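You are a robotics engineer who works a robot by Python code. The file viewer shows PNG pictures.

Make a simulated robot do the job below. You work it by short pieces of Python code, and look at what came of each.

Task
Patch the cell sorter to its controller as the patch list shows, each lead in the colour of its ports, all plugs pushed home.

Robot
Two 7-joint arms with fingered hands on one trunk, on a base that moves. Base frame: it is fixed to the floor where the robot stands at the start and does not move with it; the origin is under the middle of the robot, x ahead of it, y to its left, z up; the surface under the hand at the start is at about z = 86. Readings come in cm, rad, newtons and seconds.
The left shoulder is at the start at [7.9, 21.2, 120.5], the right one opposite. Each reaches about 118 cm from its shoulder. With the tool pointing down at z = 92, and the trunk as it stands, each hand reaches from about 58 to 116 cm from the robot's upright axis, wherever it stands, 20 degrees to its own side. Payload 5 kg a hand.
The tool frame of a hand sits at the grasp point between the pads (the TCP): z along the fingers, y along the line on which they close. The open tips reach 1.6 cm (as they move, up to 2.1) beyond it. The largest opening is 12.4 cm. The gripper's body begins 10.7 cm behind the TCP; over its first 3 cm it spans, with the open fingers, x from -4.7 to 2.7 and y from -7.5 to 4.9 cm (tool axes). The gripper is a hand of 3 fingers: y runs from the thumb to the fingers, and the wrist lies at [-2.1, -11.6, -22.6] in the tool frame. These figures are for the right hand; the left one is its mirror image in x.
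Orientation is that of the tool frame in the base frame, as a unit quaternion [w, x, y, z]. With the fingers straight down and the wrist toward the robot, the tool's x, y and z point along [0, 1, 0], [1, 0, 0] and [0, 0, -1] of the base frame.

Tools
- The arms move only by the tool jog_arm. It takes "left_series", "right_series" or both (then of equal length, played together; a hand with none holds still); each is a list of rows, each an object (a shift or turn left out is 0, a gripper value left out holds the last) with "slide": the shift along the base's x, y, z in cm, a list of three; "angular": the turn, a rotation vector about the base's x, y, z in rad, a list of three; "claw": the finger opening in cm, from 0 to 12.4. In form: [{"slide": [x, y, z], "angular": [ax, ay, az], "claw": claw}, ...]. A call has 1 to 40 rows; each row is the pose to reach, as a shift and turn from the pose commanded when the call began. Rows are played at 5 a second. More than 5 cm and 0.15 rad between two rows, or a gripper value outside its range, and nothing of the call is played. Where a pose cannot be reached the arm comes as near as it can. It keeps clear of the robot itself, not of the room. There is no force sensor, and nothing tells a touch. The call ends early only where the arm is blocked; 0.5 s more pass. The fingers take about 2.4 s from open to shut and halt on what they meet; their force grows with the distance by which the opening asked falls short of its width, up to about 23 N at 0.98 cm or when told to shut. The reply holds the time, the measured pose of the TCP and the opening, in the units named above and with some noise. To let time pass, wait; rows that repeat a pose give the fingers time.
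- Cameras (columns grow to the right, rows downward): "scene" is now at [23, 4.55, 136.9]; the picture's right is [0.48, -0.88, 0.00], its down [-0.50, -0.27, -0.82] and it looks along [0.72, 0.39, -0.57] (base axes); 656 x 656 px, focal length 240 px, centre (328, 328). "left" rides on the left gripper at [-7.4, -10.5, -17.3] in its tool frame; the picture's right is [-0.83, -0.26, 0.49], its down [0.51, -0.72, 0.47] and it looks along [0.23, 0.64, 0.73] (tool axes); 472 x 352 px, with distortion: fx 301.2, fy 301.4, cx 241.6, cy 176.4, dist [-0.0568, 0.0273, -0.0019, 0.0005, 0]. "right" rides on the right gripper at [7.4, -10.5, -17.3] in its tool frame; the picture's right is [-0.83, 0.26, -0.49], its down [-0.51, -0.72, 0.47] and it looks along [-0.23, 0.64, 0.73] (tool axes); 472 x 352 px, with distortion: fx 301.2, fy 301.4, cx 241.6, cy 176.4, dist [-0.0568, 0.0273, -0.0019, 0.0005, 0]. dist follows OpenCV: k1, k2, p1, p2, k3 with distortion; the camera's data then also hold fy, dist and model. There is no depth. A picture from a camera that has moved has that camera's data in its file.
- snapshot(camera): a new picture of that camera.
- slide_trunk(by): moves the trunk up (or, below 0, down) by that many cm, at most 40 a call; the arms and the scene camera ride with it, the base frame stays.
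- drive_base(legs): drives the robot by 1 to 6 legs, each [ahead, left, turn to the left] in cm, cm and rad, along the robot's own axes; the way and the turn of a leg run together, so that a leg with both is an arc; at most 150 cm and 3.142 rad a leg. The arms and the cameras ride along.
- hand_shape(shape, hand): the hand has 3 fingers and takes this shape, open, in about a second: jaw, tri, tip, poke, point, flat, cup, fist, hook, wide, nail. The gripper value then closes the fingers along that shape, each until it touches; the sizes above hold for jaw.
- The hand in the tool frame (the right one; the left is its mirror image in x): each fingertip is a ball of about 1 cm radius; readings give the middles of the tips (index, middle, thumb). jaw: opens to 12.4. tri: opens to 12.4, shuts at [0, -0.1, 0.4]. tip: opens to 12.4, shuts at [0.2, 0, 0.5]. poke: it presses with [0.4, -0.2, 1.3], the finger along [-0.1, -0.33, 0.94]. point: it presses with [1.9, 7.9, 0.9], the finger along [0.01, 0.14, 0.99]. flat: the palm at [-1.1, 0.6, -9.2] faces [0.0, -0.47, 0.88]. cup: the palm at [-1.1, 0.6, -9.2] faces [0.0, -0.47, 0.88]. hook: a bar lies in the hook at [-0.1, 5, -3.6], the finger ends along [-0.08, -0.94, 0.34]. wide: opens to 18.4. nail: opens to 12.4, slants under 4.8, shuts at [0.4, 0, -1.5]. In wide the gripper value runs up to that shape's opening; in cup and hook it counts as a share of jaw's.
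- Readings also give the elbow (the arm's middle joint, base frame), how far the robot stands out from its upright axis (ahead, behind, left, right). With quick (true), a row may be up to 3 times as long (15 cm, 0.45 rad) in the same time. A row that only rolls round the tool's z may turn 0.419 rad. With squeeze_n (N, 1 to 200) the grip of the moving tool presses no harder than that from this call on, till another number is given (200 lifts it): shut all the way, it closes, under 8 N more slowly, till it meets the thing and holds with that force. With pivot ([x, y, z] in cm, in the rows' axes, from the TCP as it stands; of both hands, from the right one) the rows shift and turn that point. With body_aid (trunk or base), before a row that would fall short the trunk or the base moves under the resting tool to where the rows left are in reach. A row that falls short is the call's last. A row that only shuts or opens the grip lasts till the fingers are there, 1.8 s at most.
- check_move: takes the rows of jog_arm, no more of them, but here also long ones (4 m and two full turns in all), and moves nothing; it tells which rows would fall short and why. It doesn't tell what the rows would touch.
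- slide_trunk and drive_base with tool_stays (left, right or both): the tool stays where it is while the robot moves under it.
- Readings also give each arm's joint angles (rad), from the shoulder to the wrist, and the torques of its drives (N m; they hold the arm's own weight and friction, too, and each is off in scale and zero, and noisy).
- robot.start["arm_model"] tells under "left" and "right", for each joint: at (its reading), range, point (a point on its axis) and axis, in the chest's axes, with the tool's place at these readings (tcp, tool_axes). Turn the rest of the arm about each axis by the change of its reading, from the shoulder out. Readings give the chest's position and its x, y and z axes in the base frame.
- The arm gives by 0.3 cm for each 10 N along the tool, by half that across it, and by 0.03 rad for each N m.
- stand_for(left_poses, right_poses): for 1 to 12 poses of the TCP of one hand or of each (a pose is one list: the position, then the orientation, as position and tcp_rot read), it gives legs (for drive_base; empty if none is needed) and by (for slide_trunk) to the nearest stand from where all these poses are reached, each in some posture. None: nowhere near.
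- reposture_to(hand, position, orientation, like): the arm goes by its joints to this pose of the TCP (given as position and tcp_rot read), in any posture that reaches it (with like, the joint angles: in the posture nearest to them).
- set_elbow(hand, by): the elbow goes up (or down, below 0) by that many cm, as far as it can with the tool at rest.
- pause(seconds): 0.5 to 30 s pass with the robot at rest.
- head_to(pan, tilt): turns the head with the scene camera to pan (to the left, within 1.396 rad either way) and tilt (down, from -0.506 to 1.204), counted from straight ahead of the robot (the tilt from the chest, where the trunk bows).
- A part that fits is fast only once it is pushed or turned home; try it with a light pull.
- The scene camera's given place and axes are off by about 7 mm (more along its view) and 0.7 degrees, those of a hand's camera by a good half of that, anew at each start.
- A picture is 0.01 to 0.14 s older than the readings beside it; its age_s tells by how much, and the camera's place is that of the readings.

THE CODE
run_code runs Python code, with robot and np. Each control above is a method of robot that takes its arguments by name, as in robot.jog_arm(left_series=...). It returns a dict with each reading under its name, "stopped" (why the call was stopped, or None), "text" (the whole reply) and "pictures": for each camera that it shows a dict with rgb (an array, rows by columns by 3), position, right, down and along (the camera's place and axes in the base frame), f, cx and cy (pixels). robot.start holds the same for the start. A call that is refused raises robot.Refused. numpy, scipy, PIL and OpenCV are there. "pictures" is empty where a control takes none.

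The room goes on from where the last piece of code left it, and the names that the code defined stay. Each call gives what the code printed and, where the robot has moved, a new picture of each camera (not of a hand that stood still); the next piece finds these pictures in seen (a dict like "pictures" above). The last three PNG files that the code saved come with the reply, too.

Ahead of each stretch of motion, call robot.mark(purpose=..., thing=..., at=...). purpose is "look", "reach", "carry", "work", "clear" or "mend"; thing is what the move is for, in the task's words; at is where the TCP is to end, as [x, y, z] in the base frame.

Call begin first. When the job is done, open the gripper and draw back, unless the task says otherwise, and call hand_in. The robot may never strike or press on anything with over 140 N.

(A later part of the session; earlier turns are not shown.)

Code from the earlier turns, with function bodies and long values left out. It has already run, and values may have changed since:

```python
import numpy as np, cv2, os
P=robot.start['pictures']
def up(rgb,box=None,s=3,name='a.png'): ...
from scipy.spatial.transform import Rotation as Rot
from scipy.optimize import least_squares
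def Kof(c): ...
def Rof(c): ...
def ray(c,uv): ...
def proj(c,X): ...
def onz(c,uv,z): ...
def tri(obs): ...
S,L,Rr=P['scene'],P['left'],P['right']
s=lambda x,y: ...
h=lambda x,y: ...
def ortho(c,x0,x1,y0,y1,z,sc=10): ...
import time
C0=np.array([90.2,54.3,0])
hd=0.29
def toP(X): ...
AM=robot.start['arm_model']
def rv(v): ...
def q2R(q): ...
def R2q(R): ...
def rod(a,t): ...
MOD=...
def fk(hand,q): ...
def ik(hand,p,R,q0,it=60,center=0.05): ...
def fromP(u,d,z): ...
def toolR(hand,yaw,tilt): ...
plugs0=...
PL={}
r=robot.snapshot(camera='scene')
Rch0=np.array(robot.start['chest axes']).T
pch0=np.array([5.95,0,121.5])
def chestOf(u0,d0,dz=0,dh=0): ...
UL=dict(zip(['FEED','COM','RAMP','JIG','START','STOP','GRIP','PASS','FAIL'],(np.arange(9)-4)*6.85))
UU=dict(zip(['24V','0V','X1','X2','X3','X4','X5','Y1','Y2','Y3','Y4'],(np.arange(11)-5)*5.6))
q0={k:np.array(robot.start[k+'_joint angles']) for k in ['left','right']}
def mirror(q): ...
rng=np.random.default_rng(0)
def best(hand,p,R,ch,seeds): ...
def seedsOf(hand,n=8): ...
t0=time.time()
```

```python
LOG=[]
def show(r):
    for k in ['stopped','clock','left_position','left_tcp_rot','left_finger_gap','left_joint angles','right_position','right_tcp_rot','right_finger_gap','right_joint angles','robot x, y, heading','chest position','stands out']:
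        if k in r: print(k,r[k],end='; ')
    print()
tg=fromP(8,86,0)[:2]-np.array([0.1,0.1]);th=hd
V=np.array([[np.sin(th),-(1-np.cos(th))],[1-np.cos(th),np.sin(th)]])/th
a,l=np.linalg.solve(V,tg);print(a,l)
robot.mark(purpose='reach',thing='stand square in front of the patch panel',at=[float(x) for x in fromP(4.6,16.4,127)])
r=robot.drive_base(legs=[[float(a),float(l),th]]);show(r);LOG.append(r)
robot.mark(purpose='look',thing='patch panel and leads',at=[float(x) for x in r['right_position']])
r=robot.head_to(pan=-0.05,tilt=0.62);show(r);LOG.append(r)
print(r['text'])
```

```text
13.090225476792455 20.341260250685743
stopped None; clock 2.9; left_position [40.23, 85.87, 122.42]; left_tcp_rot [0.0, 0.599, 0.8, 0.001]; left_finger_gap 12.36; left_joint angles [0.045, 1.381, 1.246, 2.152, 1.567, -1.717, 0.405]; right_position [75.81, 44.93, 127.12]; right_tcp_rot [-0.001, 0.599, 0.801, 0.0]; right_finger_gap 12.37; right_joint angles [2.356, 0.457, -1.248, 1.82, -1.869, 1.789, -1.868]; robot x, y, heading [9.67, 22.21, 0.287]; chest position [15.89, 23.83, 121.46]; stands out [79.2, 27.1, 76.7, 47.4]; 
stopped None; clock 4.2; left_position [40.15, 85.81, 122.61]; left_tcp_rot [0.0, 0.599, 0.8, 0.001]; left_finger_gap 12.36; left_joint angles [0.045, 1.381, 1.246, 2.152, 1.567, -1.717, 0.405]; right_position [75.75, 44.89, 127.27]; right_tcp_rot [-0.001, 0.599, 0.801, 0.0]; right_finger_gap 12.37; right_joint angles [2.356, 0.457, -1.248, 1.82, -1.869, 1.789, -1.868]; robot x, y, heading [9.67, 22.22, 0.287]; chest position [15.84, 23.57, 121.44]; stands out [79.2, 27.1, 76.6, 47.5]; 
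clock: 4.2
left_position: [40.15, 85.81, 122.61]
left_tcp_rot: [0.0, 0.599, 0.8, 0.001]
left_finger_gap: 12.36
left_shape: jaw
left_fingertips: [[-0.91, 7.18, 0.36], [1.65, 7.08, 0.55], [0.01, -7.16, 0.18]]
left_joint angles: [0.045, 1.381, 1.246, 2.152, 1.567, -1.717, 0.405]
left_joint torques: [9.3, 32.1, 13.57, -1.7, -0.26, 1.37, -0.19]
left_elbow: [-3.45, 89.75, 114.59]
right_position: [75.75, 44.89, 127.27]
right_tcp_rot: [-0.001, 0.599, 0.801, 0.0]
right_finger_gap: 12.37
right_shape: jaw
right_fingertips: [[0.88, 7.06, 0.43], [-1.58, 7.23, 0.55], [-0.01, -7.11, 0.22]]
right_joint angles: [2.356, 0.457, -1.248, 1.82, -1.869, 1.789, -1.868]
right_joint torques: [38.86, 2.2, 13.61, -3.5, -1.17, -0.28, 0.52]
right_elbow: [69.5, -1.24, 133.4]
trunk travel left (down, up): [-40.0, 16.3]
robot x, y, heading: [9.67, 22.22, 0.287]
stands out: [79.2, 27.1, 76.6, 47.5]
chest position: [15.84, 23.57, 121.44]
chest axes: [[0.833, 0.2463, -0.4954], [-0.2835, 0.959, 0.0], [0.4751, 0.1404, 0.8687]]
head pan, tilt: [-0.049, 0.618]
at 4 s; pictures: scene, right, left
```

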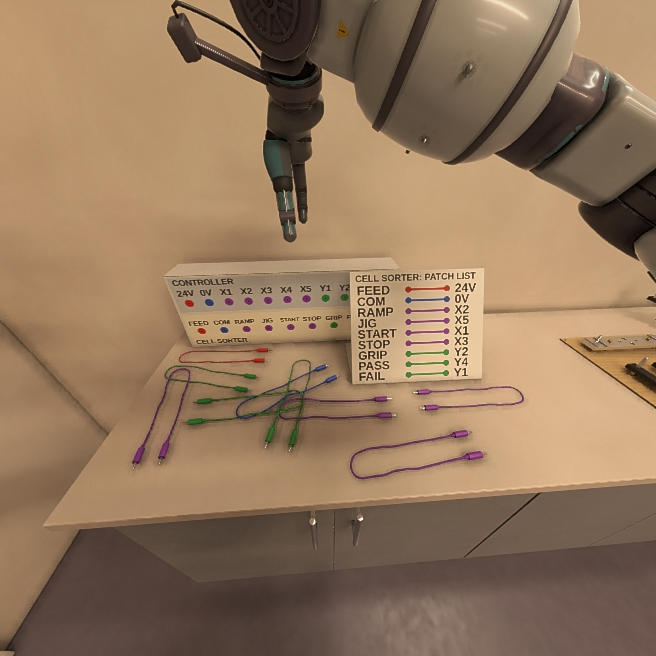

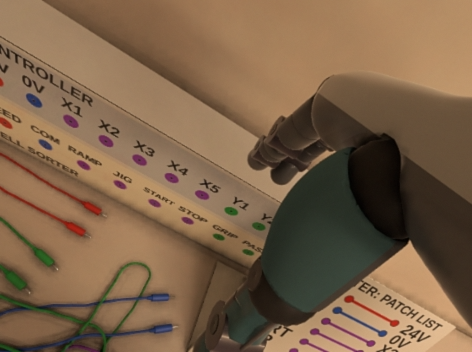

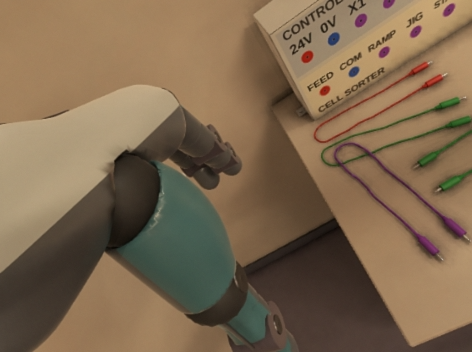

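```python
np.set_printoptions(precision=3,suppress=True,linewidth=160)
def snap(cam,n=4):
    cs=[robot.snapshot(camera=cam)['pictures'][cam] for _ in range(n)]
    c=dict(cs[-1]);c['rgb']=np.mean([np.asarray(x['rgb'],float) for x in cs],0).round().astype(np.uint8)
    for k in ['position','right','down','along']: c[k]=np.mean([x[k] for x in cs],0)
    c['cam']=cam;c['sd']=np.std([x['position'] for x in cs],0)
    return c
V1={k:snap(k,5) for k in ['scene','left','right']}
for k,c in V1.items(): print(k,c['position'],c['sd'],c['right'],seen[k]['position'])
up(V1['scene']['rgb'],(110,240,550,500),3.5,'a.png')
up(V1['right']['rgb'],None,3,'b.png')
up(V1['left']['rgb'],(230,0,472,280),4,'c.png')
```

```text
scene [ 33.2   28.33 136.78] [0. 0. 0.] [ 0.237 -0.972  0.   ] [ 33.2   28.33 136.78]
left [ 32.47  75.94 139.9 ] [0. 0. 0.] [-0.016 -0.87  -0.492] [ 32.47  75.94 139.9 ]
right [ 63.66  48.89 144.58] [0. 0. 0.] [ 0.487 -0.722  0.492] [ 63.66  48.89 144.58]
at 4 s; pictures: a.png, b.png, c.png
```

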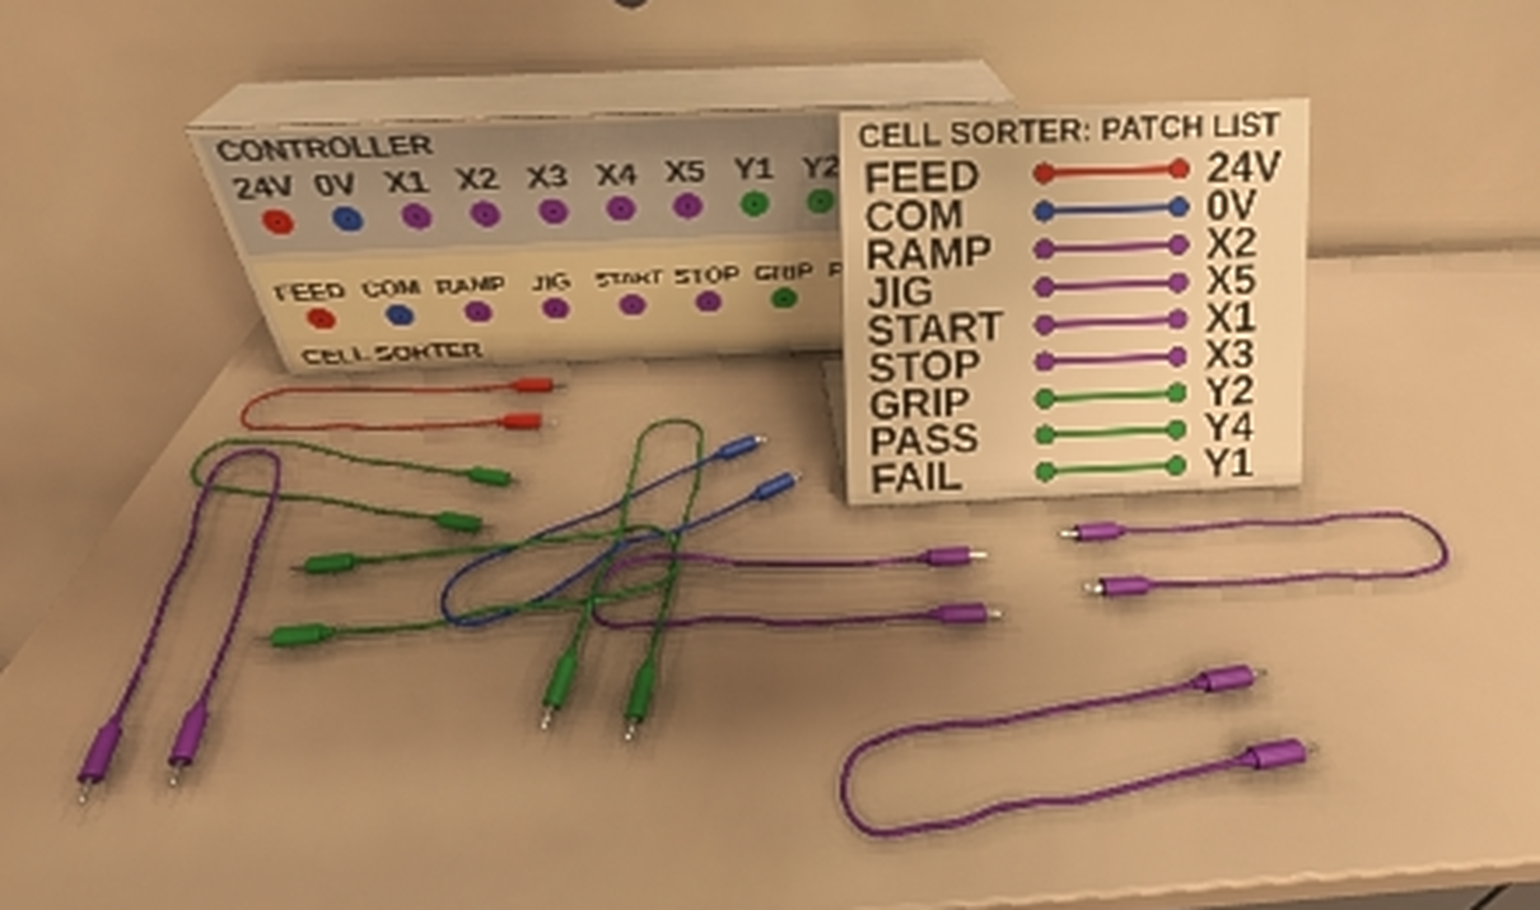

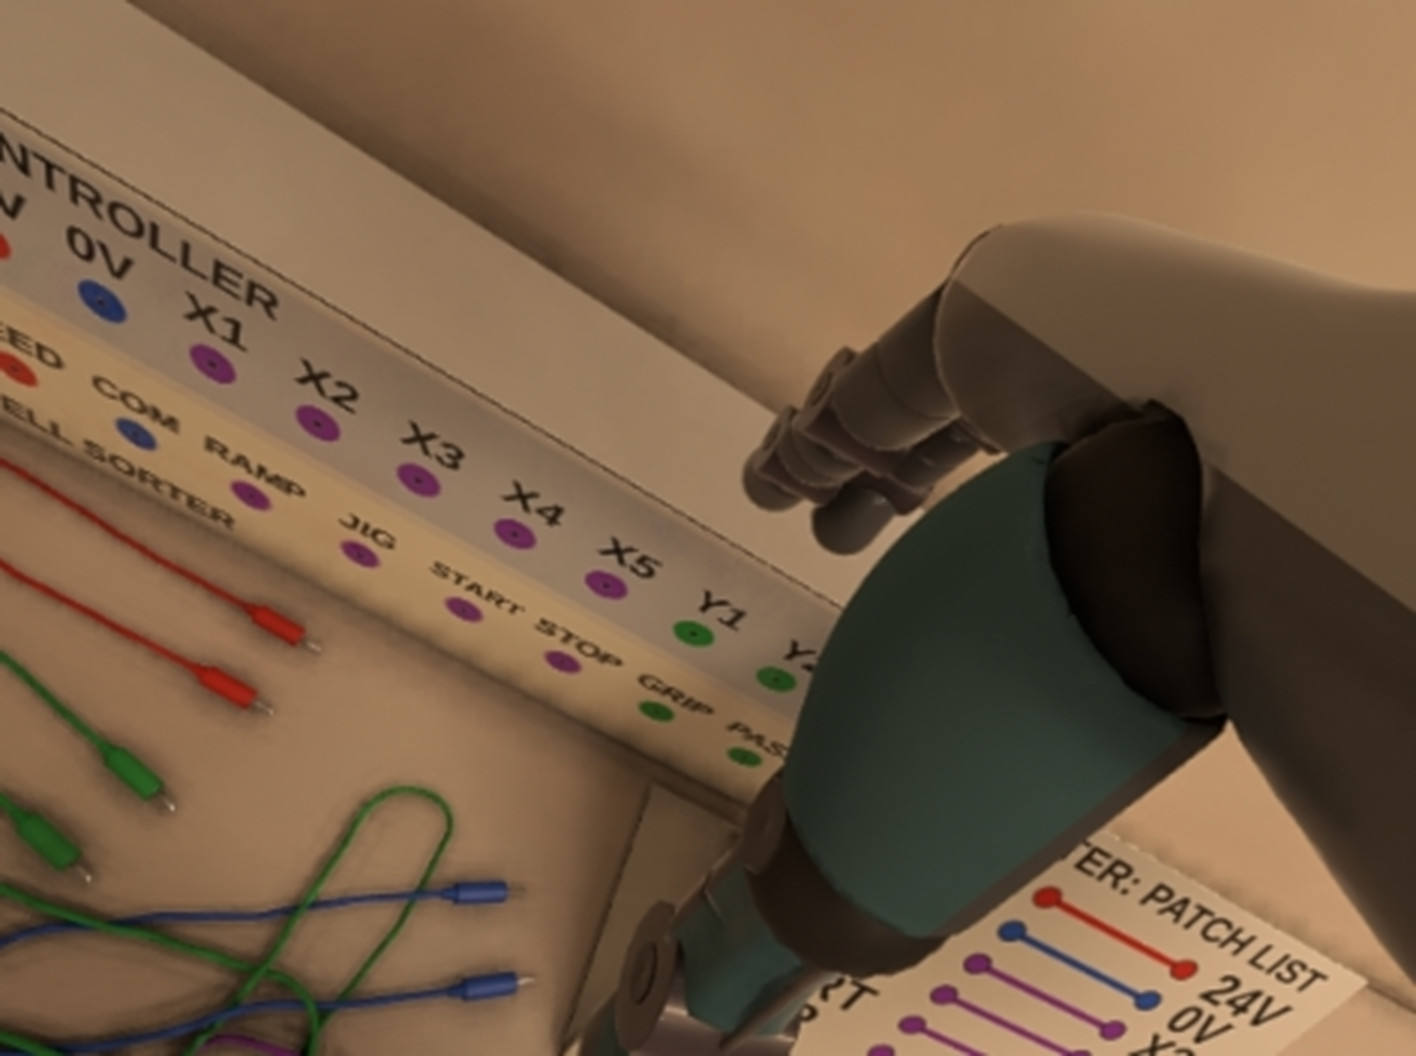

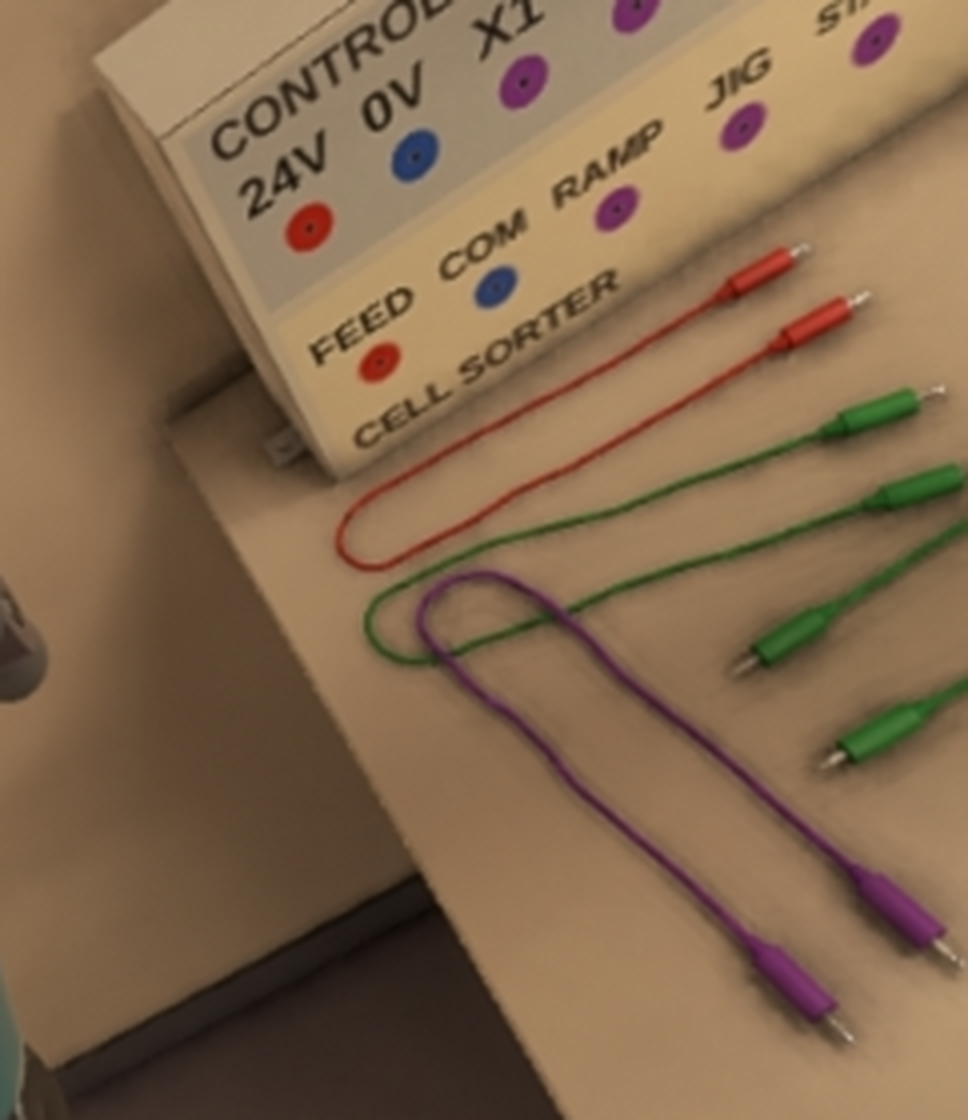

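```python
V0={k:dict(P[k],cam=k) for k in P}
NAMES=list(UU)+list(UL)
COL={n:('r' if n in('24V','FEED') else 'b' if n in ('0V','COM') else 'g' if n[0]=='Y' or n in('GRIP','PASS','FAIL') else 'p') for n in NAMES}
def port0(n): return fromP(UU[n],0,103.3) if n in UU else fromP(UL[n],0,93.5)
def chroma(rgb):
    f=np.asarray(rgb,float)+3; return f/f.sum(-1,keepdims=True)
def cmask(rgb,col):
    c=chroma(rgb);r_,g_,b_=c[...,0],c[...,1],c[...,2]
    if col=='r': return (r_>0.58)
    if col=='g': return (g_>0.44)
    if col=='b': return (b_>0.32)&(r_<0.32)
    return (g_<0.26)&(b_>0.27)
def disc(c,uv,col,rad):
    rgb=np.asarray(c['rgb']);m=cmask(rgb,col).astype(np.uint8)
    n,lab,st,cen=cv2.connectedComponentsWithStats(m)
    b=None
    for i in range(1,n):
        dd=np.linalg.norm(cen[i]-uv)
        if dd<rad*1.6 and st[i,4]>0.5*rad*rad and (b is None or dd<b[0]): b=(dd,i)
    if b is None: return None
    i=b[1];x,y,w,hh,_=st[i]
    if x<=1 or y<=1 or x+w>=rgb.shape[1]-1 or y+hh>=rgb.shape[0]-1: return None
    # sub-pixel: coverage from colour mix
    pad=4;x0,y0=max(0,x-pad),max(0,y-pad);sub=rgb[y0:y+hh+pad,x0:x+w+pad].astype(float);ms=(lab[y0:y+hh+pad,x0:x+w+pad]==i).astype(np.uint8)
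    cs,_=cv2.findContours(ms,cv2.RETR_EXTERNAL,cv2.CHAIN_APPROX_NONE);ms=cv2.drawContours(ms*0,cs,-1,1,-1)
    k=np.ones((3,3),np.uint8);inn=cv2.erode(ms,k);out=cv2.dilate(ms,k,iterations=2);ring=cv2.dilate(ms,k,iterations=3)-out
    if inn.sum()<1: inn=ms
    ci,co=np.median(sub[inn>0],0),np.median(sub[ring>0],0)
    al=np.clip(((sub-co)@(ci-co))/((ci-co)@(ci-co)),0,1)*out;al[inn>0]=1
    yy,xx=np.mgrid[:al.shape[0],:al.shape[1]]
    return np.array([(al*xx).sum()/al.sum()+x0,(al*yy).sum()/al.sum()+y0]),al.sum()
OBS=[]
for tag,V in [('0',V0),('1',V1)]:
    for k,c in V.items():
        o={}
        for n in NAMES:
            X=port0(n);uv=proj(c,X)[0];dist=(X-c['position'])@c['along'];H,W=c['rgb'].shape[:2]
            if dist<5 or not(0<uv[0]<W and 0<uv[1]<H):continue
            d=disc(c,uv,COL[n],1.3*c['f']/dist)
            if d: o[n]=d[0]
        print(tag,k,{n:(v-proj(c,port0(n))[0]).round(1).tolist() for n,v in o.items()})
        OBS.append((c,o))
```

```text
0 scene {'24V': [-0.1, 2.0], '0V': [-0.0, 1.8], 'X1': [-0.0, 1.5], 'X2': [0.0, 1.4], 'X3': [-0.0, 1.2], 'X4': [-0.0, 0.9], 'X5': [-0.1, 0.7], 'Y1': [-0.1, 0.5], 'FEED': [-0.2, 1.9], 'COM': [-0.0, 1.6], 'RAMP': [-0.0, 1.3], 'JIG': [0.1, 1.2], 'START': [0.1, 0.8], 'STOP': [0.1, 0.6], 'GRIP': [0.4, 0.5]}
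0 right {}
0 left {'X3': [0.1, -0.8], 'X4': [0.0, -0.9], 'X5': [-0.3, -0.9], 'Y1': [-0.3, -1.0], 'Y2': [-0.4, -1.0], 'START': [0.0, -0.8], 'STOP': [-0.0, -1.0], 'GRIP': [0.1, -1.2], 'PASS': [-0.2, -1.3]}
1 scene {'24V': [0.2, 1.5], '0V': [0.1, 1.1], 'X1': [-0.1, 0.8], 'X2': [-0.2, 0.6], 'X3': [-0.4, 0.4], 'X4': [-0.6, 0.0], 'X5': [-0.8, -0.3], 'Y1': [-0.9, -0.4], 'Y2': [-0.8, -0.6], 'FEED': [-0.1, 1.2], 'COM': [-0.1, 0.9], 'RAMP': [-0.2, 0.6], 'JIG': [-0.2, 0.2], 'START': [-0.3, -0.1], 'STOP': [-0.4, -0.4], 'GRIP': [-0.4, -0.7]}
1 left {'24V': [-2.1, 0.9], '0V': [-2.2, 0.8], 'X1': [-2.5, 0.8], 'FEED': [-2.4, 1.1], 'COM': [-2.5, 0.9], 'RAMP': [-2.7, 0.8], 'JIG': [-2.8, 0.8], 'START': [-3.1, 0.7]}
1 right {'0V': [-2.6, -6.2], 'X1': [-1.8, -6.2], 'X2': [-1.1, -6.2], 'X3': [-0.5, -6.2], 'X4': [0.1, -6.2], 'X5': [0.6, -6.3], 'Y1': [1.0, -6.2], 'Y2': [1.5, -6.2], 'COM': [-2.5, -5.0], 'RAMP': [-1.6, -5.0], 'JIG': [-0.8, -5.1], 'START': [-0.0, -5.0], 'STOP': [0.6, -5.0], 'GRIP': [1.2, -5.0], 'PASS': [1.3, -5.3]}
at 4 s; pictures: none, as the robot has not moved
```

```python
CAMS=['scene','left','right']
def corr(c,m):
    R=Rot.from_matrix(Rof(c)).as_matrix();d=dict(c);d['position']=np.array(c['position'])+R@m[:3];R2=R@rv(m[3:6]);d['right'],d['down'],d['along']=R2.T;return d
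def panelpt(pp,n):
    x,y,h_,zu,zl,pu,pl,du=pp
    eu=np.array([np.sin(h_),-np.cos(h_),0]);nn=-np.array([np.cos(h_),np.sin(h_),0])
    if n in UU: return np.array([x,y,zu])+eu*UU[n]/5.6*pu+nn*du
    return np.array([x,y,zl])+eu*UL[n]/6.85*pl
def BA(OBS,verbose=True,sp=0.25):
    obs=[(c,o) for c,o in OBS if len(o)];nv=len(obs)
    x0=np.r_[90.2,54.3,0.29,103.3,93.5,5.6,6.85,0,np.zeros(18+3+6*nv)]
    def res(x):
        pp=x[:8];out=[[pp[7]/0.02]]
        for j,k in enumerate(CAMS):
            m=x[8+6*j:14+6*j];out+=[m[:3]/(0.5 if j==0 else 0.25),m[3:]/(0.008 if j==0 else 0.0045)]
        od=x[26:29];out+=[od/[0.2,0.2,0.003]]
        for i,(c,o) in enumerate(obs):
            j=CAMS.index(c['cam']);e=x[29+6*i:35+6*i];out+=[e[:3]/0.06,e[3:]/0.0012]
            cc=corr(c,x[8+6*j:14+6*j]+e);X=np.array([panelpt(pp,n) for n in o])
            if c.get('old'): X=X@rv([0,0,od[2]]).T+[od[0],od[1],0]
            out.append(((proj(cc,X)-np.array(list(o.values())))/sp).ravel())
        return np.concatenate(out)
    sol=least_squares(res,x0,loss='soft_l1',f_scale=2,x_scale='jac');x=sol.x
    sd=np.sqrt(np.diag(np.linalg.inv(sol.jac.T@sol.jac)))
    if verbose:
        print('panel',x[:8],sd[:8]);
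        for j,k in enumerate(CAMS):print(k,x[8+6*j:14+6*j],sd[8+6*j:14+6*j])
        print('odo',x[26:29],'cost',sol.cost,len(sol.fun))
    return x[:8],{k:x[8+6*j:14+6*j] for j,k in enumerate(CAMS)}
for c in V0.values(): c['old']=True
PP,MNT=BA(OBS)
def cc(c): return corr(c,MNT[c['cam']])
C0=np.array([PP[0],PP[1],0]);hd=PP[2]
s1=lambda x,y:(110+x/3.5-0.5,240+y/3.5-0.5)
l1=lambda x,y:(230+x/4-0.5,y/4-0.5)
S0,L0,R0,S1,L1,R1=[cc(c) for c in [V0['scene'],V0['left'],V0['right'],V1['scene'],V1['left'],V1['right']]]
for n,o in [('TL',[(S0,s(851,143)),(R0,h(53,16)),(S1,s1(840,114))]),('TR',[(S0,s(1333,169)),(R0,h(772,325)),(S1,s1(1309,99)),(R1,h(1367,985))]),('BR',[(S0,s(1279,568)),(R0,h(581,716)),(S1,s1(1300,484))]),('BL',[(S0,s(813,513)),(L0,h(1113,373)),(S1,s1(850,503))]),('foot',[(L0,h(945,279)),(R1,h(652,785))]),
 ('red1',[(S1,s1(534,385)),(R1,h(281,627)),(L1,l1(763,270))]),('red2',[(S1,s1(523,421)),(R1,h(231,690)),(L1,l1(818,321))]),('gA1',[(S1,s1(493,477)),(R1,h(134,773)),(L1,l1(880,411))]),('b1',[(S1,s1(742,447)),(R1,h(483,892)),(L0,h(963,409))]),('panel TL',[(S1,s1(187,129)),(L1,l1(163,138))]),('panel BL',[(S1,s1(290,373)),(L1,l1(338,479))])]:
    X,e=tri(o);print(n,toP(X),e)
```

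```text
panel [ 90.951  54.83    0.3   103.306  93.383   5.662   6.956  -0.002] [0.359 0.225 0.003 0.329 0.38  0.033 0.041 0.019]
scene [ 0.179  0.033 -0.623  0.004 -0.002  0.009] [0.324 0.315 0.252 0.004 0.004 0.002]
left [-0.276  0.013 -0.222 -0.001 -0.002 -0.002] [0.232 0.206 0.216 0.003 0.003 0.002]
right [-0.037  0.187  0.407 -0.001  0.     0.003] [0.199 0.215 0.241 0.003 0.003 0.003]
odo [-0.089 -0.088 -0.001] cost 9.424713390600633 178
TL [ 17.57    4.89  113.109] [0.3, 0.5, 0.1]
TR [ 53.077   5.599 113.313] [0.1, 0.6, 0.6, 0.5]
BR [53.215 20.104 87.367] [0.3, 0.4, 0.5]
BL [17.377 19.736 87.287] [0.3, 0.5, 0.8]
foot [17.468  1.954 87.259] [0.6, 0.7]
red1 [-9.075  3.999 87.862] [0.3, 0.5, 0.0]
red2 [-9.364  8.675 87.728] [0.1, 0.4, 0.3]
gA1 [-10.869  14.91   87.514] [0.4, 0.8, 0.1]
b1 [ 9.271 13.069 87.532] [0.3, 0.5, 0.4]
panel TL [-32.403  -0.181 111.537] [0.1, 0.2]
panel BL [-32.545  -0.16   87.29 ] [0.0, 0.0]
at 4 s; pictures: none, as the robot has not moved
```

```python
from scipy.spatial.transform import Slerp
from scipy.ndimage import uniform_filter1d
ST=dict(LOG[-1])
CMD={k:[np.array(ST[k+'_position'],float),q2R(ST[k+'_tcp_rot']),12.4] for k in ['left','right']}
def EU(): return np.array([np.sin(hd),-np.cos(hd),0])
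def EF(): return np.array([np.cos(hd),np.sin(hd),0])
EZ=np.array([0,0,1.])
def traj(start,wps,blend=0.6,w=0.62):
    # wps: (p,R,claw,speed cm/s)
    p,R,g=start;dt=0.02;Ps=[p];Qs=[Rot.from_matrix(R).as_quat()];Gs=[g]
    for wp in wps:
        p2=p if wp[0] is None else np.array(wp[0],float);R2=R if wp[1] is None else wp[1];g2=g if wp[2] is None else wp[2];v=wp[3]
        dr=Rot.from_matrix(R2@R.T).as_rotvec();T=max(np.linalg.norm(p2-p)/v,np.linalg.norm(dr)/w,0.1 if len(wp)<5 else wp[4]);n=int(np.ceil(T/dt))
        f=np.arange(1,n+1)/n
        qs=(Rot.from_rotvec(f[:,None]*dr)*Rot.from_matrix(R)).as_quat()
        for a,q in zip(f,qs):
            Ps.append(p+(p2-p)*a);Qs.append(q if q@Qs[-1]>0 else -q);Gs.append(g+(g2-g)*a)
        p,R,g=p2,R2,g2
    A=np.c_[np.array(Ps),np.array(Qs),Gs];nb=max(1,int(blend/dt))|1
    A=np.r_[np.repeat(A[:1],nb//2,0),A,np.repeat(A[-1:],nb//2,0)];A=uniform_filter1d(A,nb,axis=0,mode='nearest')
    n=max(1,int(np.ceil((len(A)-1)/10)));idx=np.linspace(0,len(A)-1,n+1)[1:]
    A=np.array([np.interp(idx,np.arange(len(A)),A[:,j]) for j in range(8)]).T
    out=[(a[:3],Rot.from_quat(a[3:7]).as_matrix(),a[7]) for a in A];out[-1]=(p,R,g)
    return out
def rows(start,tr,claw=True):
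    o=[]
    for p,R,g in tr:
        d=dict(slide=[float(x) for x in p-start[0]],angular=[float(x) for x in Rot.from_matrix(R@start[1].T).as_rotvec()])
        if claw:d['claw']=float(np.clip(g,0,12.4))
        o.append(d)
    return o
def note(r):
    global ST
    ST={k:v for k,v in r.items() if k!='pictures'};LOG.append(ST)
def rep(hand):
    p=np.array(ST[hand+'_position']);R=q2R(ST[hand+'_tcp_rot'])
    print(hand,'t',ST['clock'],'stop',ST['stopped'],'P',toP(p).round(2),'meas-cmd',(toP(p)-toP(CMD[hand][0])).round(2),'rot',Rot.from_matrix(R@CMD[hand][1].T).as_rotvec().round(3),'gap',ST[hand+'_finger_gap'],'q',ST[hand+'_joint angles'])
def sync(hand): CMD[hand][0]=np.array(ST[hand+'_position'],float);CMD[hand][1]=q2R(ST[hand+'_tcp_rot'])
def go(hand,wps,blend=0.6,w=0.62,quiet=False,**kw):
    tr=traj(CMD[hand],wps,blend,w)
    chunks=[tr] if len(tr)<=40 else [tr[:len(tr)//2],tr[len(tr)//2:]]
    for t in chunks:
        r=robot.jog_arm(**{hand+'_series':rows(CMD[hand],t)},**kw);note(r)
        CMD[hand]=[t[-1][0].copy(),t[-1][1].copy(),t[-1][2]]
        if not quiet or r['stopped']: rep(hand)
        if r['stopped']:
            print(r['text'][:600]);sync(hand);return False
    return True
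def chk(hand,wps,step=1):
    tr=traj(CMD[hand],wps);k=max(step,int(np.ceil(len(tr)/39)));t=tr[k-1::k]
    if len(tr)%k: t=t+[tr[-1]]
    r=robot.check_move(**{hand+'_series':rows(CMD[hand],t,False)});print(len(tr),'rows;',r['text']);return r
def mark(purpose,thing,at): robot.mark(purpose=purpose,thing=thing,at=[float(x) for x in at])
# card grasp
lean=np.radians(29.7);slope=EF()*np.sin(lean)+EZ*np.cos(lean);yb=EF()*np.cos(lean)-EZ*np.sin(lean)
al=np.radians(42);zc=-EU()*np.cos(al)-slope*np.sin(al);Rcard=np.array([np.cross(yb,zc),yb,zc]).T
pcard=fromP(50.2,20.05-(103.5-87.3)*np.tan(lean)-0.15,103.5)
print(toP(CMD['right'][0]),toP(pcard),np.degrees(np.linalg.norm(Rot.from_matrix(Rcard@CMD['right'][1].T).as_rotvec())))
pre=pcard+EU()*5+slope*7
Wc=[(pcard+EU()*7+slope*17,Rcard,7,20),(pre,None,6,14)]
r=chk('right',Wc+[(pcard,None,None,8),(pcard+EU()*26,None,None,10)])
print({k:v for k,v in r.items() if k!='text'})
for uv in [(1125,530),(1270,522),(1400,513),(1447,555)]: print(toP(onz(S1,s1(*uv),87.2)))
print(toP(onz(S1,(560,338),87.2)),toP(onz(S1,(650,415),87.2)))
```

```text
[  4.999  17.461 127.27 ] [ 50.2   10.66 103.5 ] 55.69827112715684
39 rows; right hand would fall short: row 36, 37, 38, 39 (row 36: joint 7 at its end (1 is at the shoulder); short by 0.9 cm and 0.0 rad; the last pose is in reach with the trunk moved by -5.0 cm; with body_aid the robot looks for a place from which the rows are in reach)
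right fingertips at the last pose, as now bent (base frame): [[109.1, -18.4, 100.3], [108.8, -20.2, 98.6], [97.2, -22.9, 106.9]]
{'stopped': None, 'right hand would fall short': 'row 36, 37, 38, 39 (row 36: joint 7 at its end (1 is at the shoulder); short by 0.9 cm and 0.0 rad; the last pose is in reach with the trunk moved by -5.0 cm; with body_aid the robot looks for a place from which the rows are in reach)', 'right fingertips at the last pose, as now bent (base frame)': [[109.1, -18.4, 100.3], [108.8, -20.2, 98.6], [97.2, -22.9, 106.9]], 'pictures': {}}
[37.557 23.476 87.2  ]
[48.733 23.513 87.2  ]
[59.028 23.375 87.2  ]
[59.738 27.361 87.2  ]
[89.954  4.661 87.2  ] [85.791 34.122 87.2  ]
at 4 s; pictures: scene
```

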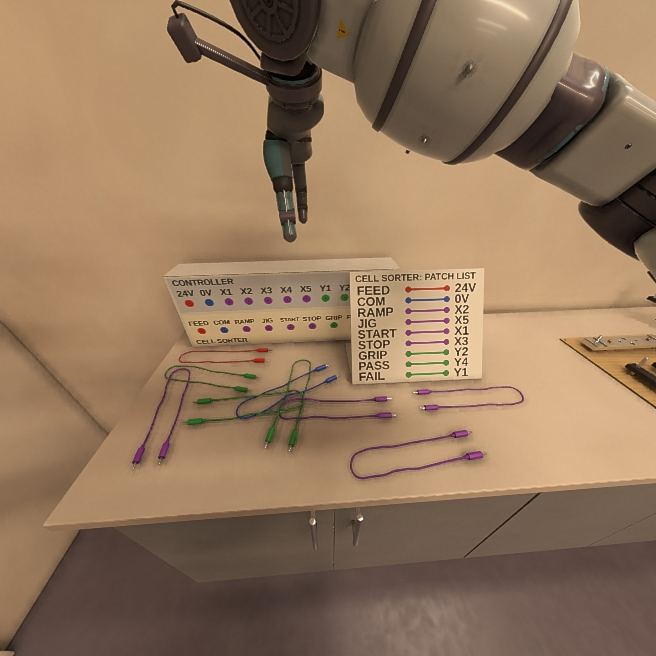

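```python
def chest(): return np.array(ST['chest position']),Rot.from_matrix(np.array(ST['chest axes']).T).as_matrix()
def simq(hand,tr,q=None,center=0.02):
    pc,Rc=chest();q=np.array(ST[hand+'_joint angles']) if q is None else q;out=[]
    for p,R,g in tr:
        q,e,mg,pts=ik(hand,Rc.T@(p-pc),Rc.T@R,q,it=14,center=center);out.append((q,e,mg,pts@Rc.T+pc))
    return out
for a in [10,25,60,80]:
    al=np.radians(a);zc=-EU()*np.cos(al)-slope*np.sin(al);Rk=np.array([np.cross(yb,zc),yb,zc]).T
    W=[(pcard+EU()*7+slope*17,Rk,7,20),(pre,None,6,14),(pcard,None,None,8),(pcard+EU()*26,None,None,10)]
    o=simq('right',traj(CMD['right'],W));print(a,[ (x[0].round(2),round(x[1],2)) for x in (o[-14],o[-1])],toP(o[-1][3][3]),toP(o[-1][3][5]))
    chk('right',W)
```

```text
10 [(array([ 1.2 ,  1.12, -0.48,  1.34, -0.94,  1.2 , -2.43]), np.float64(0.0)), (array([ 1.84,  0.89, -0.63,  0.16, -1.22,  1.8 , -2.96]), np.float64(0.22))] [ 65.132  48.574 115.45 ] [ 98.649  19.966 110.839]
39 rows; right hand would fall short: row 39 (row 39: joint 7 at its end (1 is at the shoulder); short by 0.3 cm and 0.0 rad; the last pose is in reach with the trunk moved by -5.0 cm; with body_aid the robot looks for a place from which the rows are in reach)
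right fingertips at the last pose, as now bent (base frame): [[109.4, -18.7, 100.6], [108.5, -19.3, 98.4], [97.3, -22.8, 107.0]]
25 [(array([ 1.47,  1.15, -0.76,  1.3 , -1.03,  1.3 , -2.51]), np.float64(0.0)), (array([ 1.96,  0.86, -0.76,  0.13, -1.37,  1.83, -3.  ]), np.float64(4.55))] [ 63.952  46.907 118.636] [ 96.919  17.403 116.243]
39 rows; right hand would fall short: row 38, 39 (row 38: joint 7 at its end (1 is at the shoulder); short by 1.1 cm and 0.0 rad; the last pose is in reach with the trunk moved by -5.0 cm; with body_aid the robot looks for a place from which the rows are in reach)
right fingertips at the last pose, as now bent (base frame): [[109.3, -18.5, 100.5], [108.6, -19.8, 98.4], [97.2, -22.8, 106.9]]
60 [(array([ 1.95,  1.09, -1.24,  1.29, -1.32,  1.49, -2.67]), np.float64(0.0)), (array([ 2.04,  0.91, -1.13,  0.45, -1.49,  1.73, -3.  ]), np.float64(9.89))] [ 65.16   48.206 120.33 ] [ 89.454  11.479 125.227]
39 rows; right hand would fall short: row 34, 35, 36, 37, 38, 39 (row 34: joint 7 at its end (1 is at the shoulder); short by 0.4 cm and 0.0 rad; another posture of the arm reaches the last pose; with body_aid the robot looks for a place from which the rows are in reach)
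right fingertips at the last pose, as now bent (base frame): [[109.0, -18.4, 100.0], [109.1, -20.6, 98.8], [97.2, -22.9, 106.8]]
80 [(array([ 2.12,  1.04, -1.45,  1.35, -1.49,  1.55, -2.74]), np.float64(0.0)), (array([ 2.12,  0.99, -1.39,  0.75, -1.54,  1.63, -3.  ]), np.float64(10.2))] [ 67.351  50.982 121.969] [ 82.351   9.761 128.201]
39 rows; right hand would fall short: row 33, 34, 35, 36, 37, 38, 39 (row 33: joint 7 at its end (1 is at the shoulder); short by 1.3 cm and 0.0 rad; another posture of the arm reaches the last pose; with body_aid the robot looks for a place from which the rows are in reach)
right fingertips at the last pose, as now bent (base frame): [[108.8, -18.4, 99.7], [109.4, -20.8, 99.2], [97.2, -23.0, 106.8]]
at 4 s; pictures: scene
```

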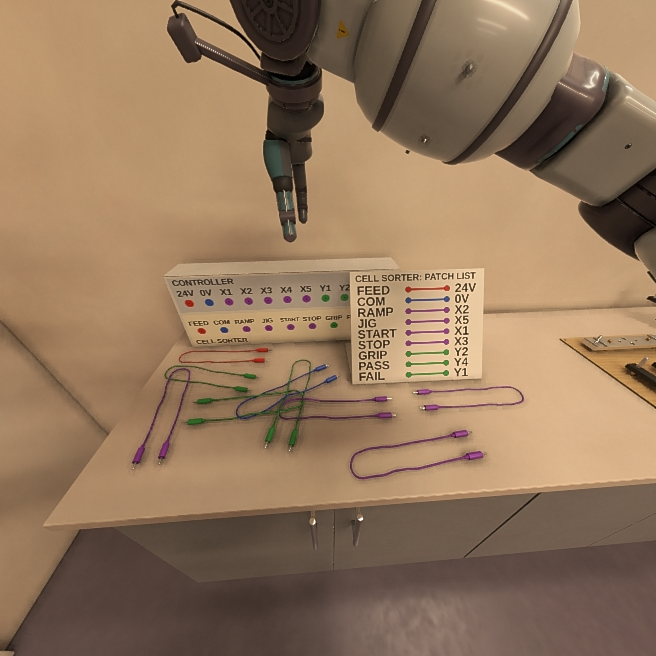

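```python
al=np.radians(18);zc=-EU()*np.cos(al)-slope*np.sin(al);Rcard=np.array([np.cross(yb,zc),yb,zc]).T
pcard=fromP(50.2,20.05-(103-87.3)*np.tan(lean)-0.15,103)
Wc=[(fromP(52,13,121),rv(0.75*Rot.from_matrix(Rcard@CMD['right'][1].T).as_rotvec())@CMD['right'][1],8,20),(pcard+EU()*10+slope*9,Rcard,6,16),(pcard+EU()*5.5+slope*2.5,None,6,12)]
r=chk('right',Wc+[(pcard,None,None,8),(pcard+EU()*23,None,None,10)])
if 'would fall short' not in r['text']:
    mark('reach','patch list card, to slide it clear of the ports',pcard)
    go('right',Wc)
    up(snap('right')['rgb'],None,2,'a.png')
```

```text
39 rows; every row is in reach
right fingertips at the last pose, as now bent (base frame): [[108.2, -15.8, 100.1], [107.4, -16.8, 97.9], [96.1, -20.0, 106.4]]
right t 9.1 stop None P [ 55.73   9.82 105.2 ] meas-cmd [0.03 0.11 0.03] rot [ 0.004 -0.004 -0.002] gap 5.98 q [1.581, 1.194, -0.939, 1.229, -0.827, 1.239, -2.56]
at 9 s; pictures: scene, right, a.png
```

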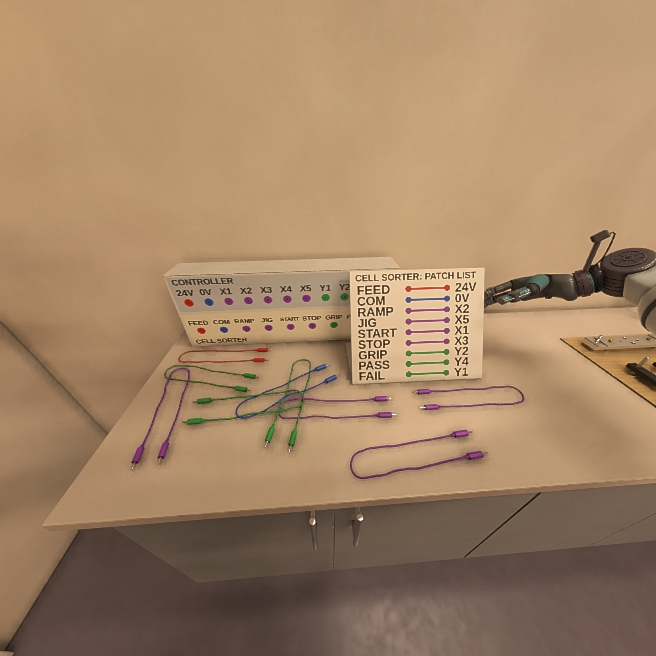

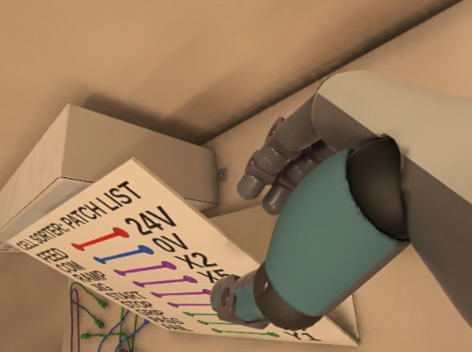

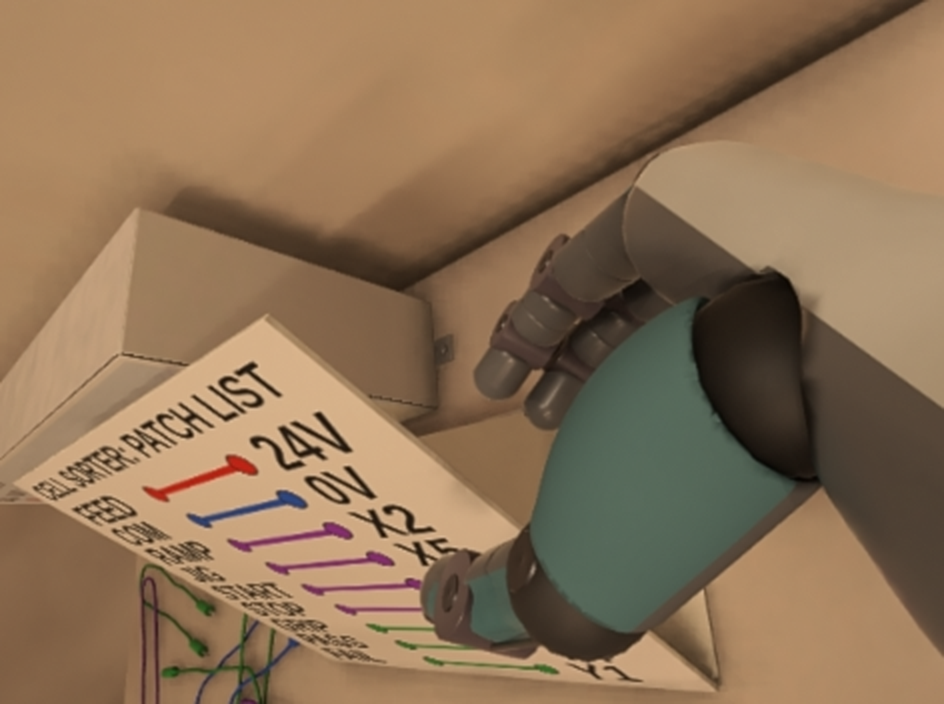

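```python
R2_=cc(snap('right'));h2=lambda x,y:(x/2-0.5,y/2-0.5)
TR,e=tri([(R2_,h2(265,316)),(R0,h(772,325)),(S1,s1(1309,99)),(R1,h(1367,985))]);print(toP(TR),e)
BR,e=tri([(R2_,h2(716,691)),(R0,h(581,716)),(S1,s1(1300,484))]);print(toP(BR),e)
CARD0=dict(TR=TR,BR=BR)
edge=BR+(TR-BR)*(103-BR[2])/(TR[2]-BR[2]);pcard=edge-EU()*3+yb*0.15;print(toP(pcard))
go('right',[(pcard,None,4,9),(None,None,0,5,0.6)],squeeze_n=12)
print(ST['right_fingertips'])
mark('carry','patch list card, aside',pcard+EU()*23)
go('right',[(pcard+EU()*3,None,0,5)])
c=snap('scene');up(c['rgb'],(300,220,656,440),4,'a.png')
```

```text
[ 53.634   5.019 112.87 ] [3.9, 0.8, 1.1, 2.7]
[53.533 19.94  86.859] [2.6, 0.4, 0.9]
[ 50.596  10.551 102.926]
right t 13.2 stop None P [ 50.7   10.55 103.03] meas-cmd [ 0.1 -0.   0.1] rot [ 0.004 -0.004 -0.002] gap 0.34 q [1.52, 1.213, -0.955, 1.368, -0.829, 1.114, -2.52]
[[0.89, 0.82, 0.36], [-1.54, 0.78, 0.36], [-0.01, -1.11, 0.25]]
right t 14.7 stop None P [ 53.58  10.49 102.84] meas-cmd [-0.01 -0.06 -0.09] rot [ 0.004 -0.004 -0.002] gap 0.28 q [1.52, 1.208, -0.939, 1.297, -0.817, 1.169, -2.564]
at 15 s; pictures: scene, right, a.png
```

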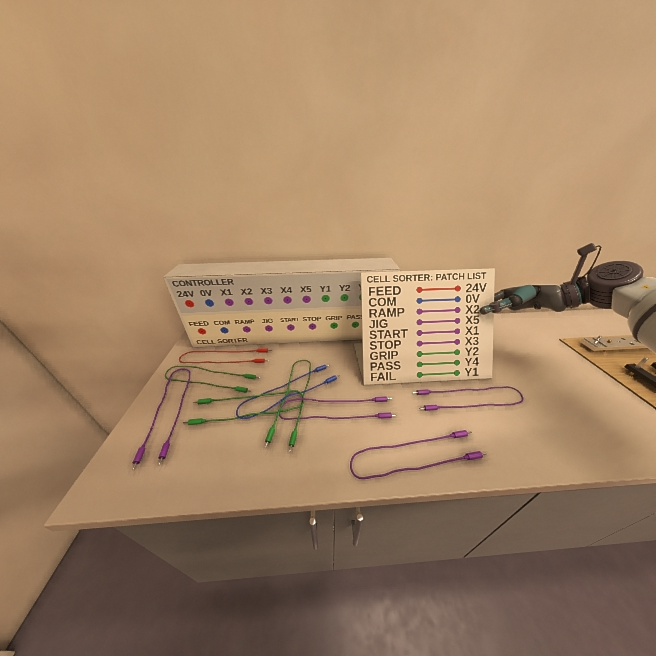

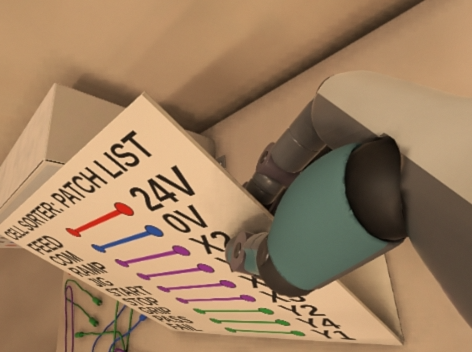

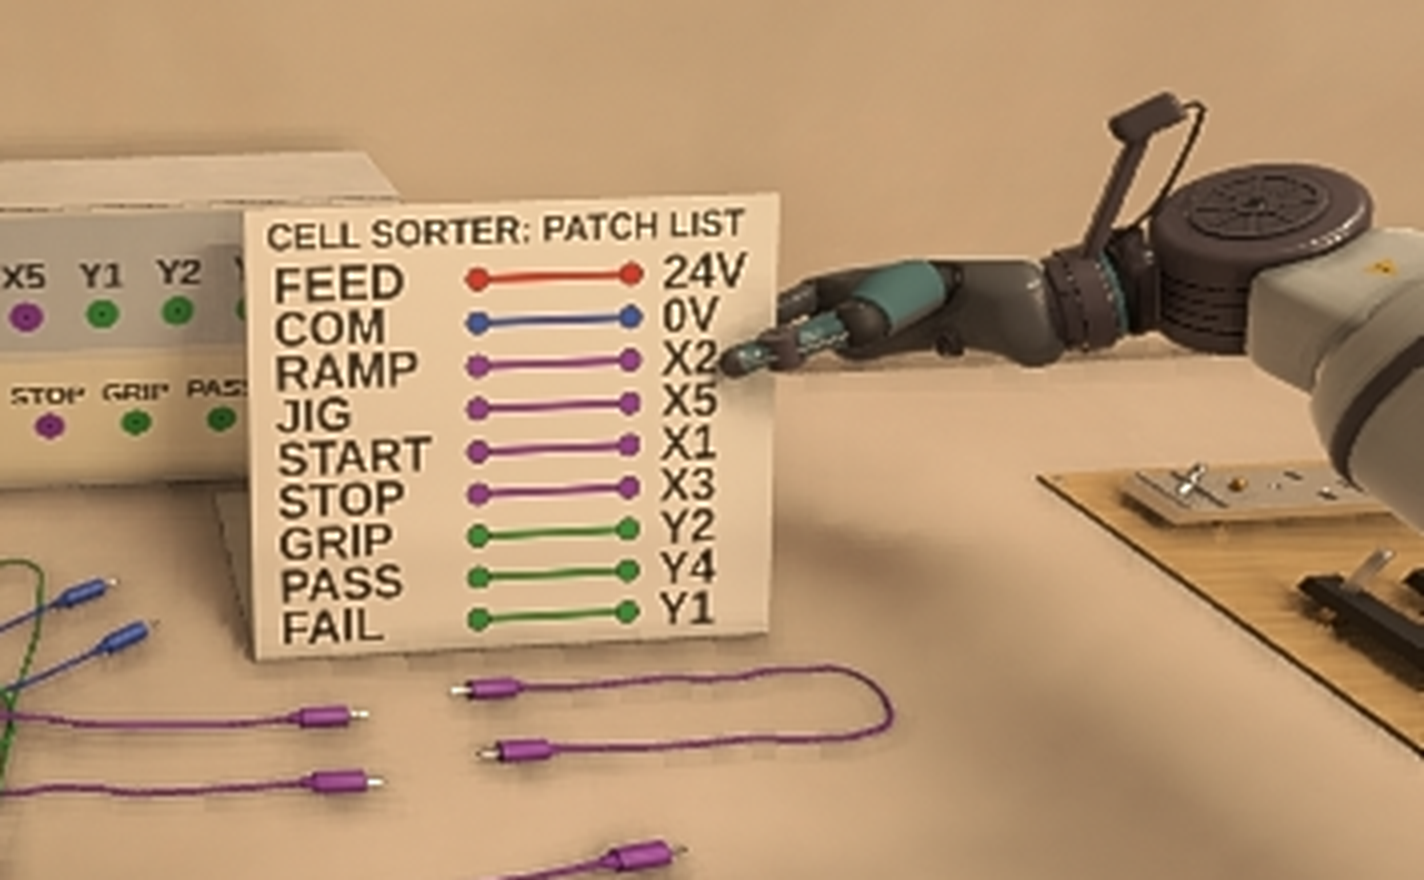

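```python
pc2=pcard+EU()*23
Rpark=toolR('right',hd+np.radians(90),np.radians(40))
Wout=[(pc2+EZ*13+EF()*4.5-EU()*3,None,None,14),(fromP(62,14,120),None,None,18),(fromP(52,30,112),Rpark,6,18)]
r=chk('right',[(pc2,None,0,10)]+Wout)
if 'would fall short' not in r['text']:
    go('right',[(pc2,None,0,10)])
    c=snap('scene');up(c['rgb'],(300,220,656,440),4,'a.png')
```

```text
28 rows; every row is in reach
right fingertips at the last pose, as now bent (base frame): [[78.1, -2.7, 112.1], [78.7, -4.4, 110.6], [76.6, -3.9, 111.7]]
right t 17.7 stop None P [ 73.55  10.68 102.83] meas-cmd [-0.04  0.13 -0.1 ] rot [ 0.006 -0.004 -0.003] gap 0.28 q [1.768, 1.011, -0.948, 0.48, -0.922, 1.67, -2.918]
at 18 s; pictures: scene, right, a.png
```

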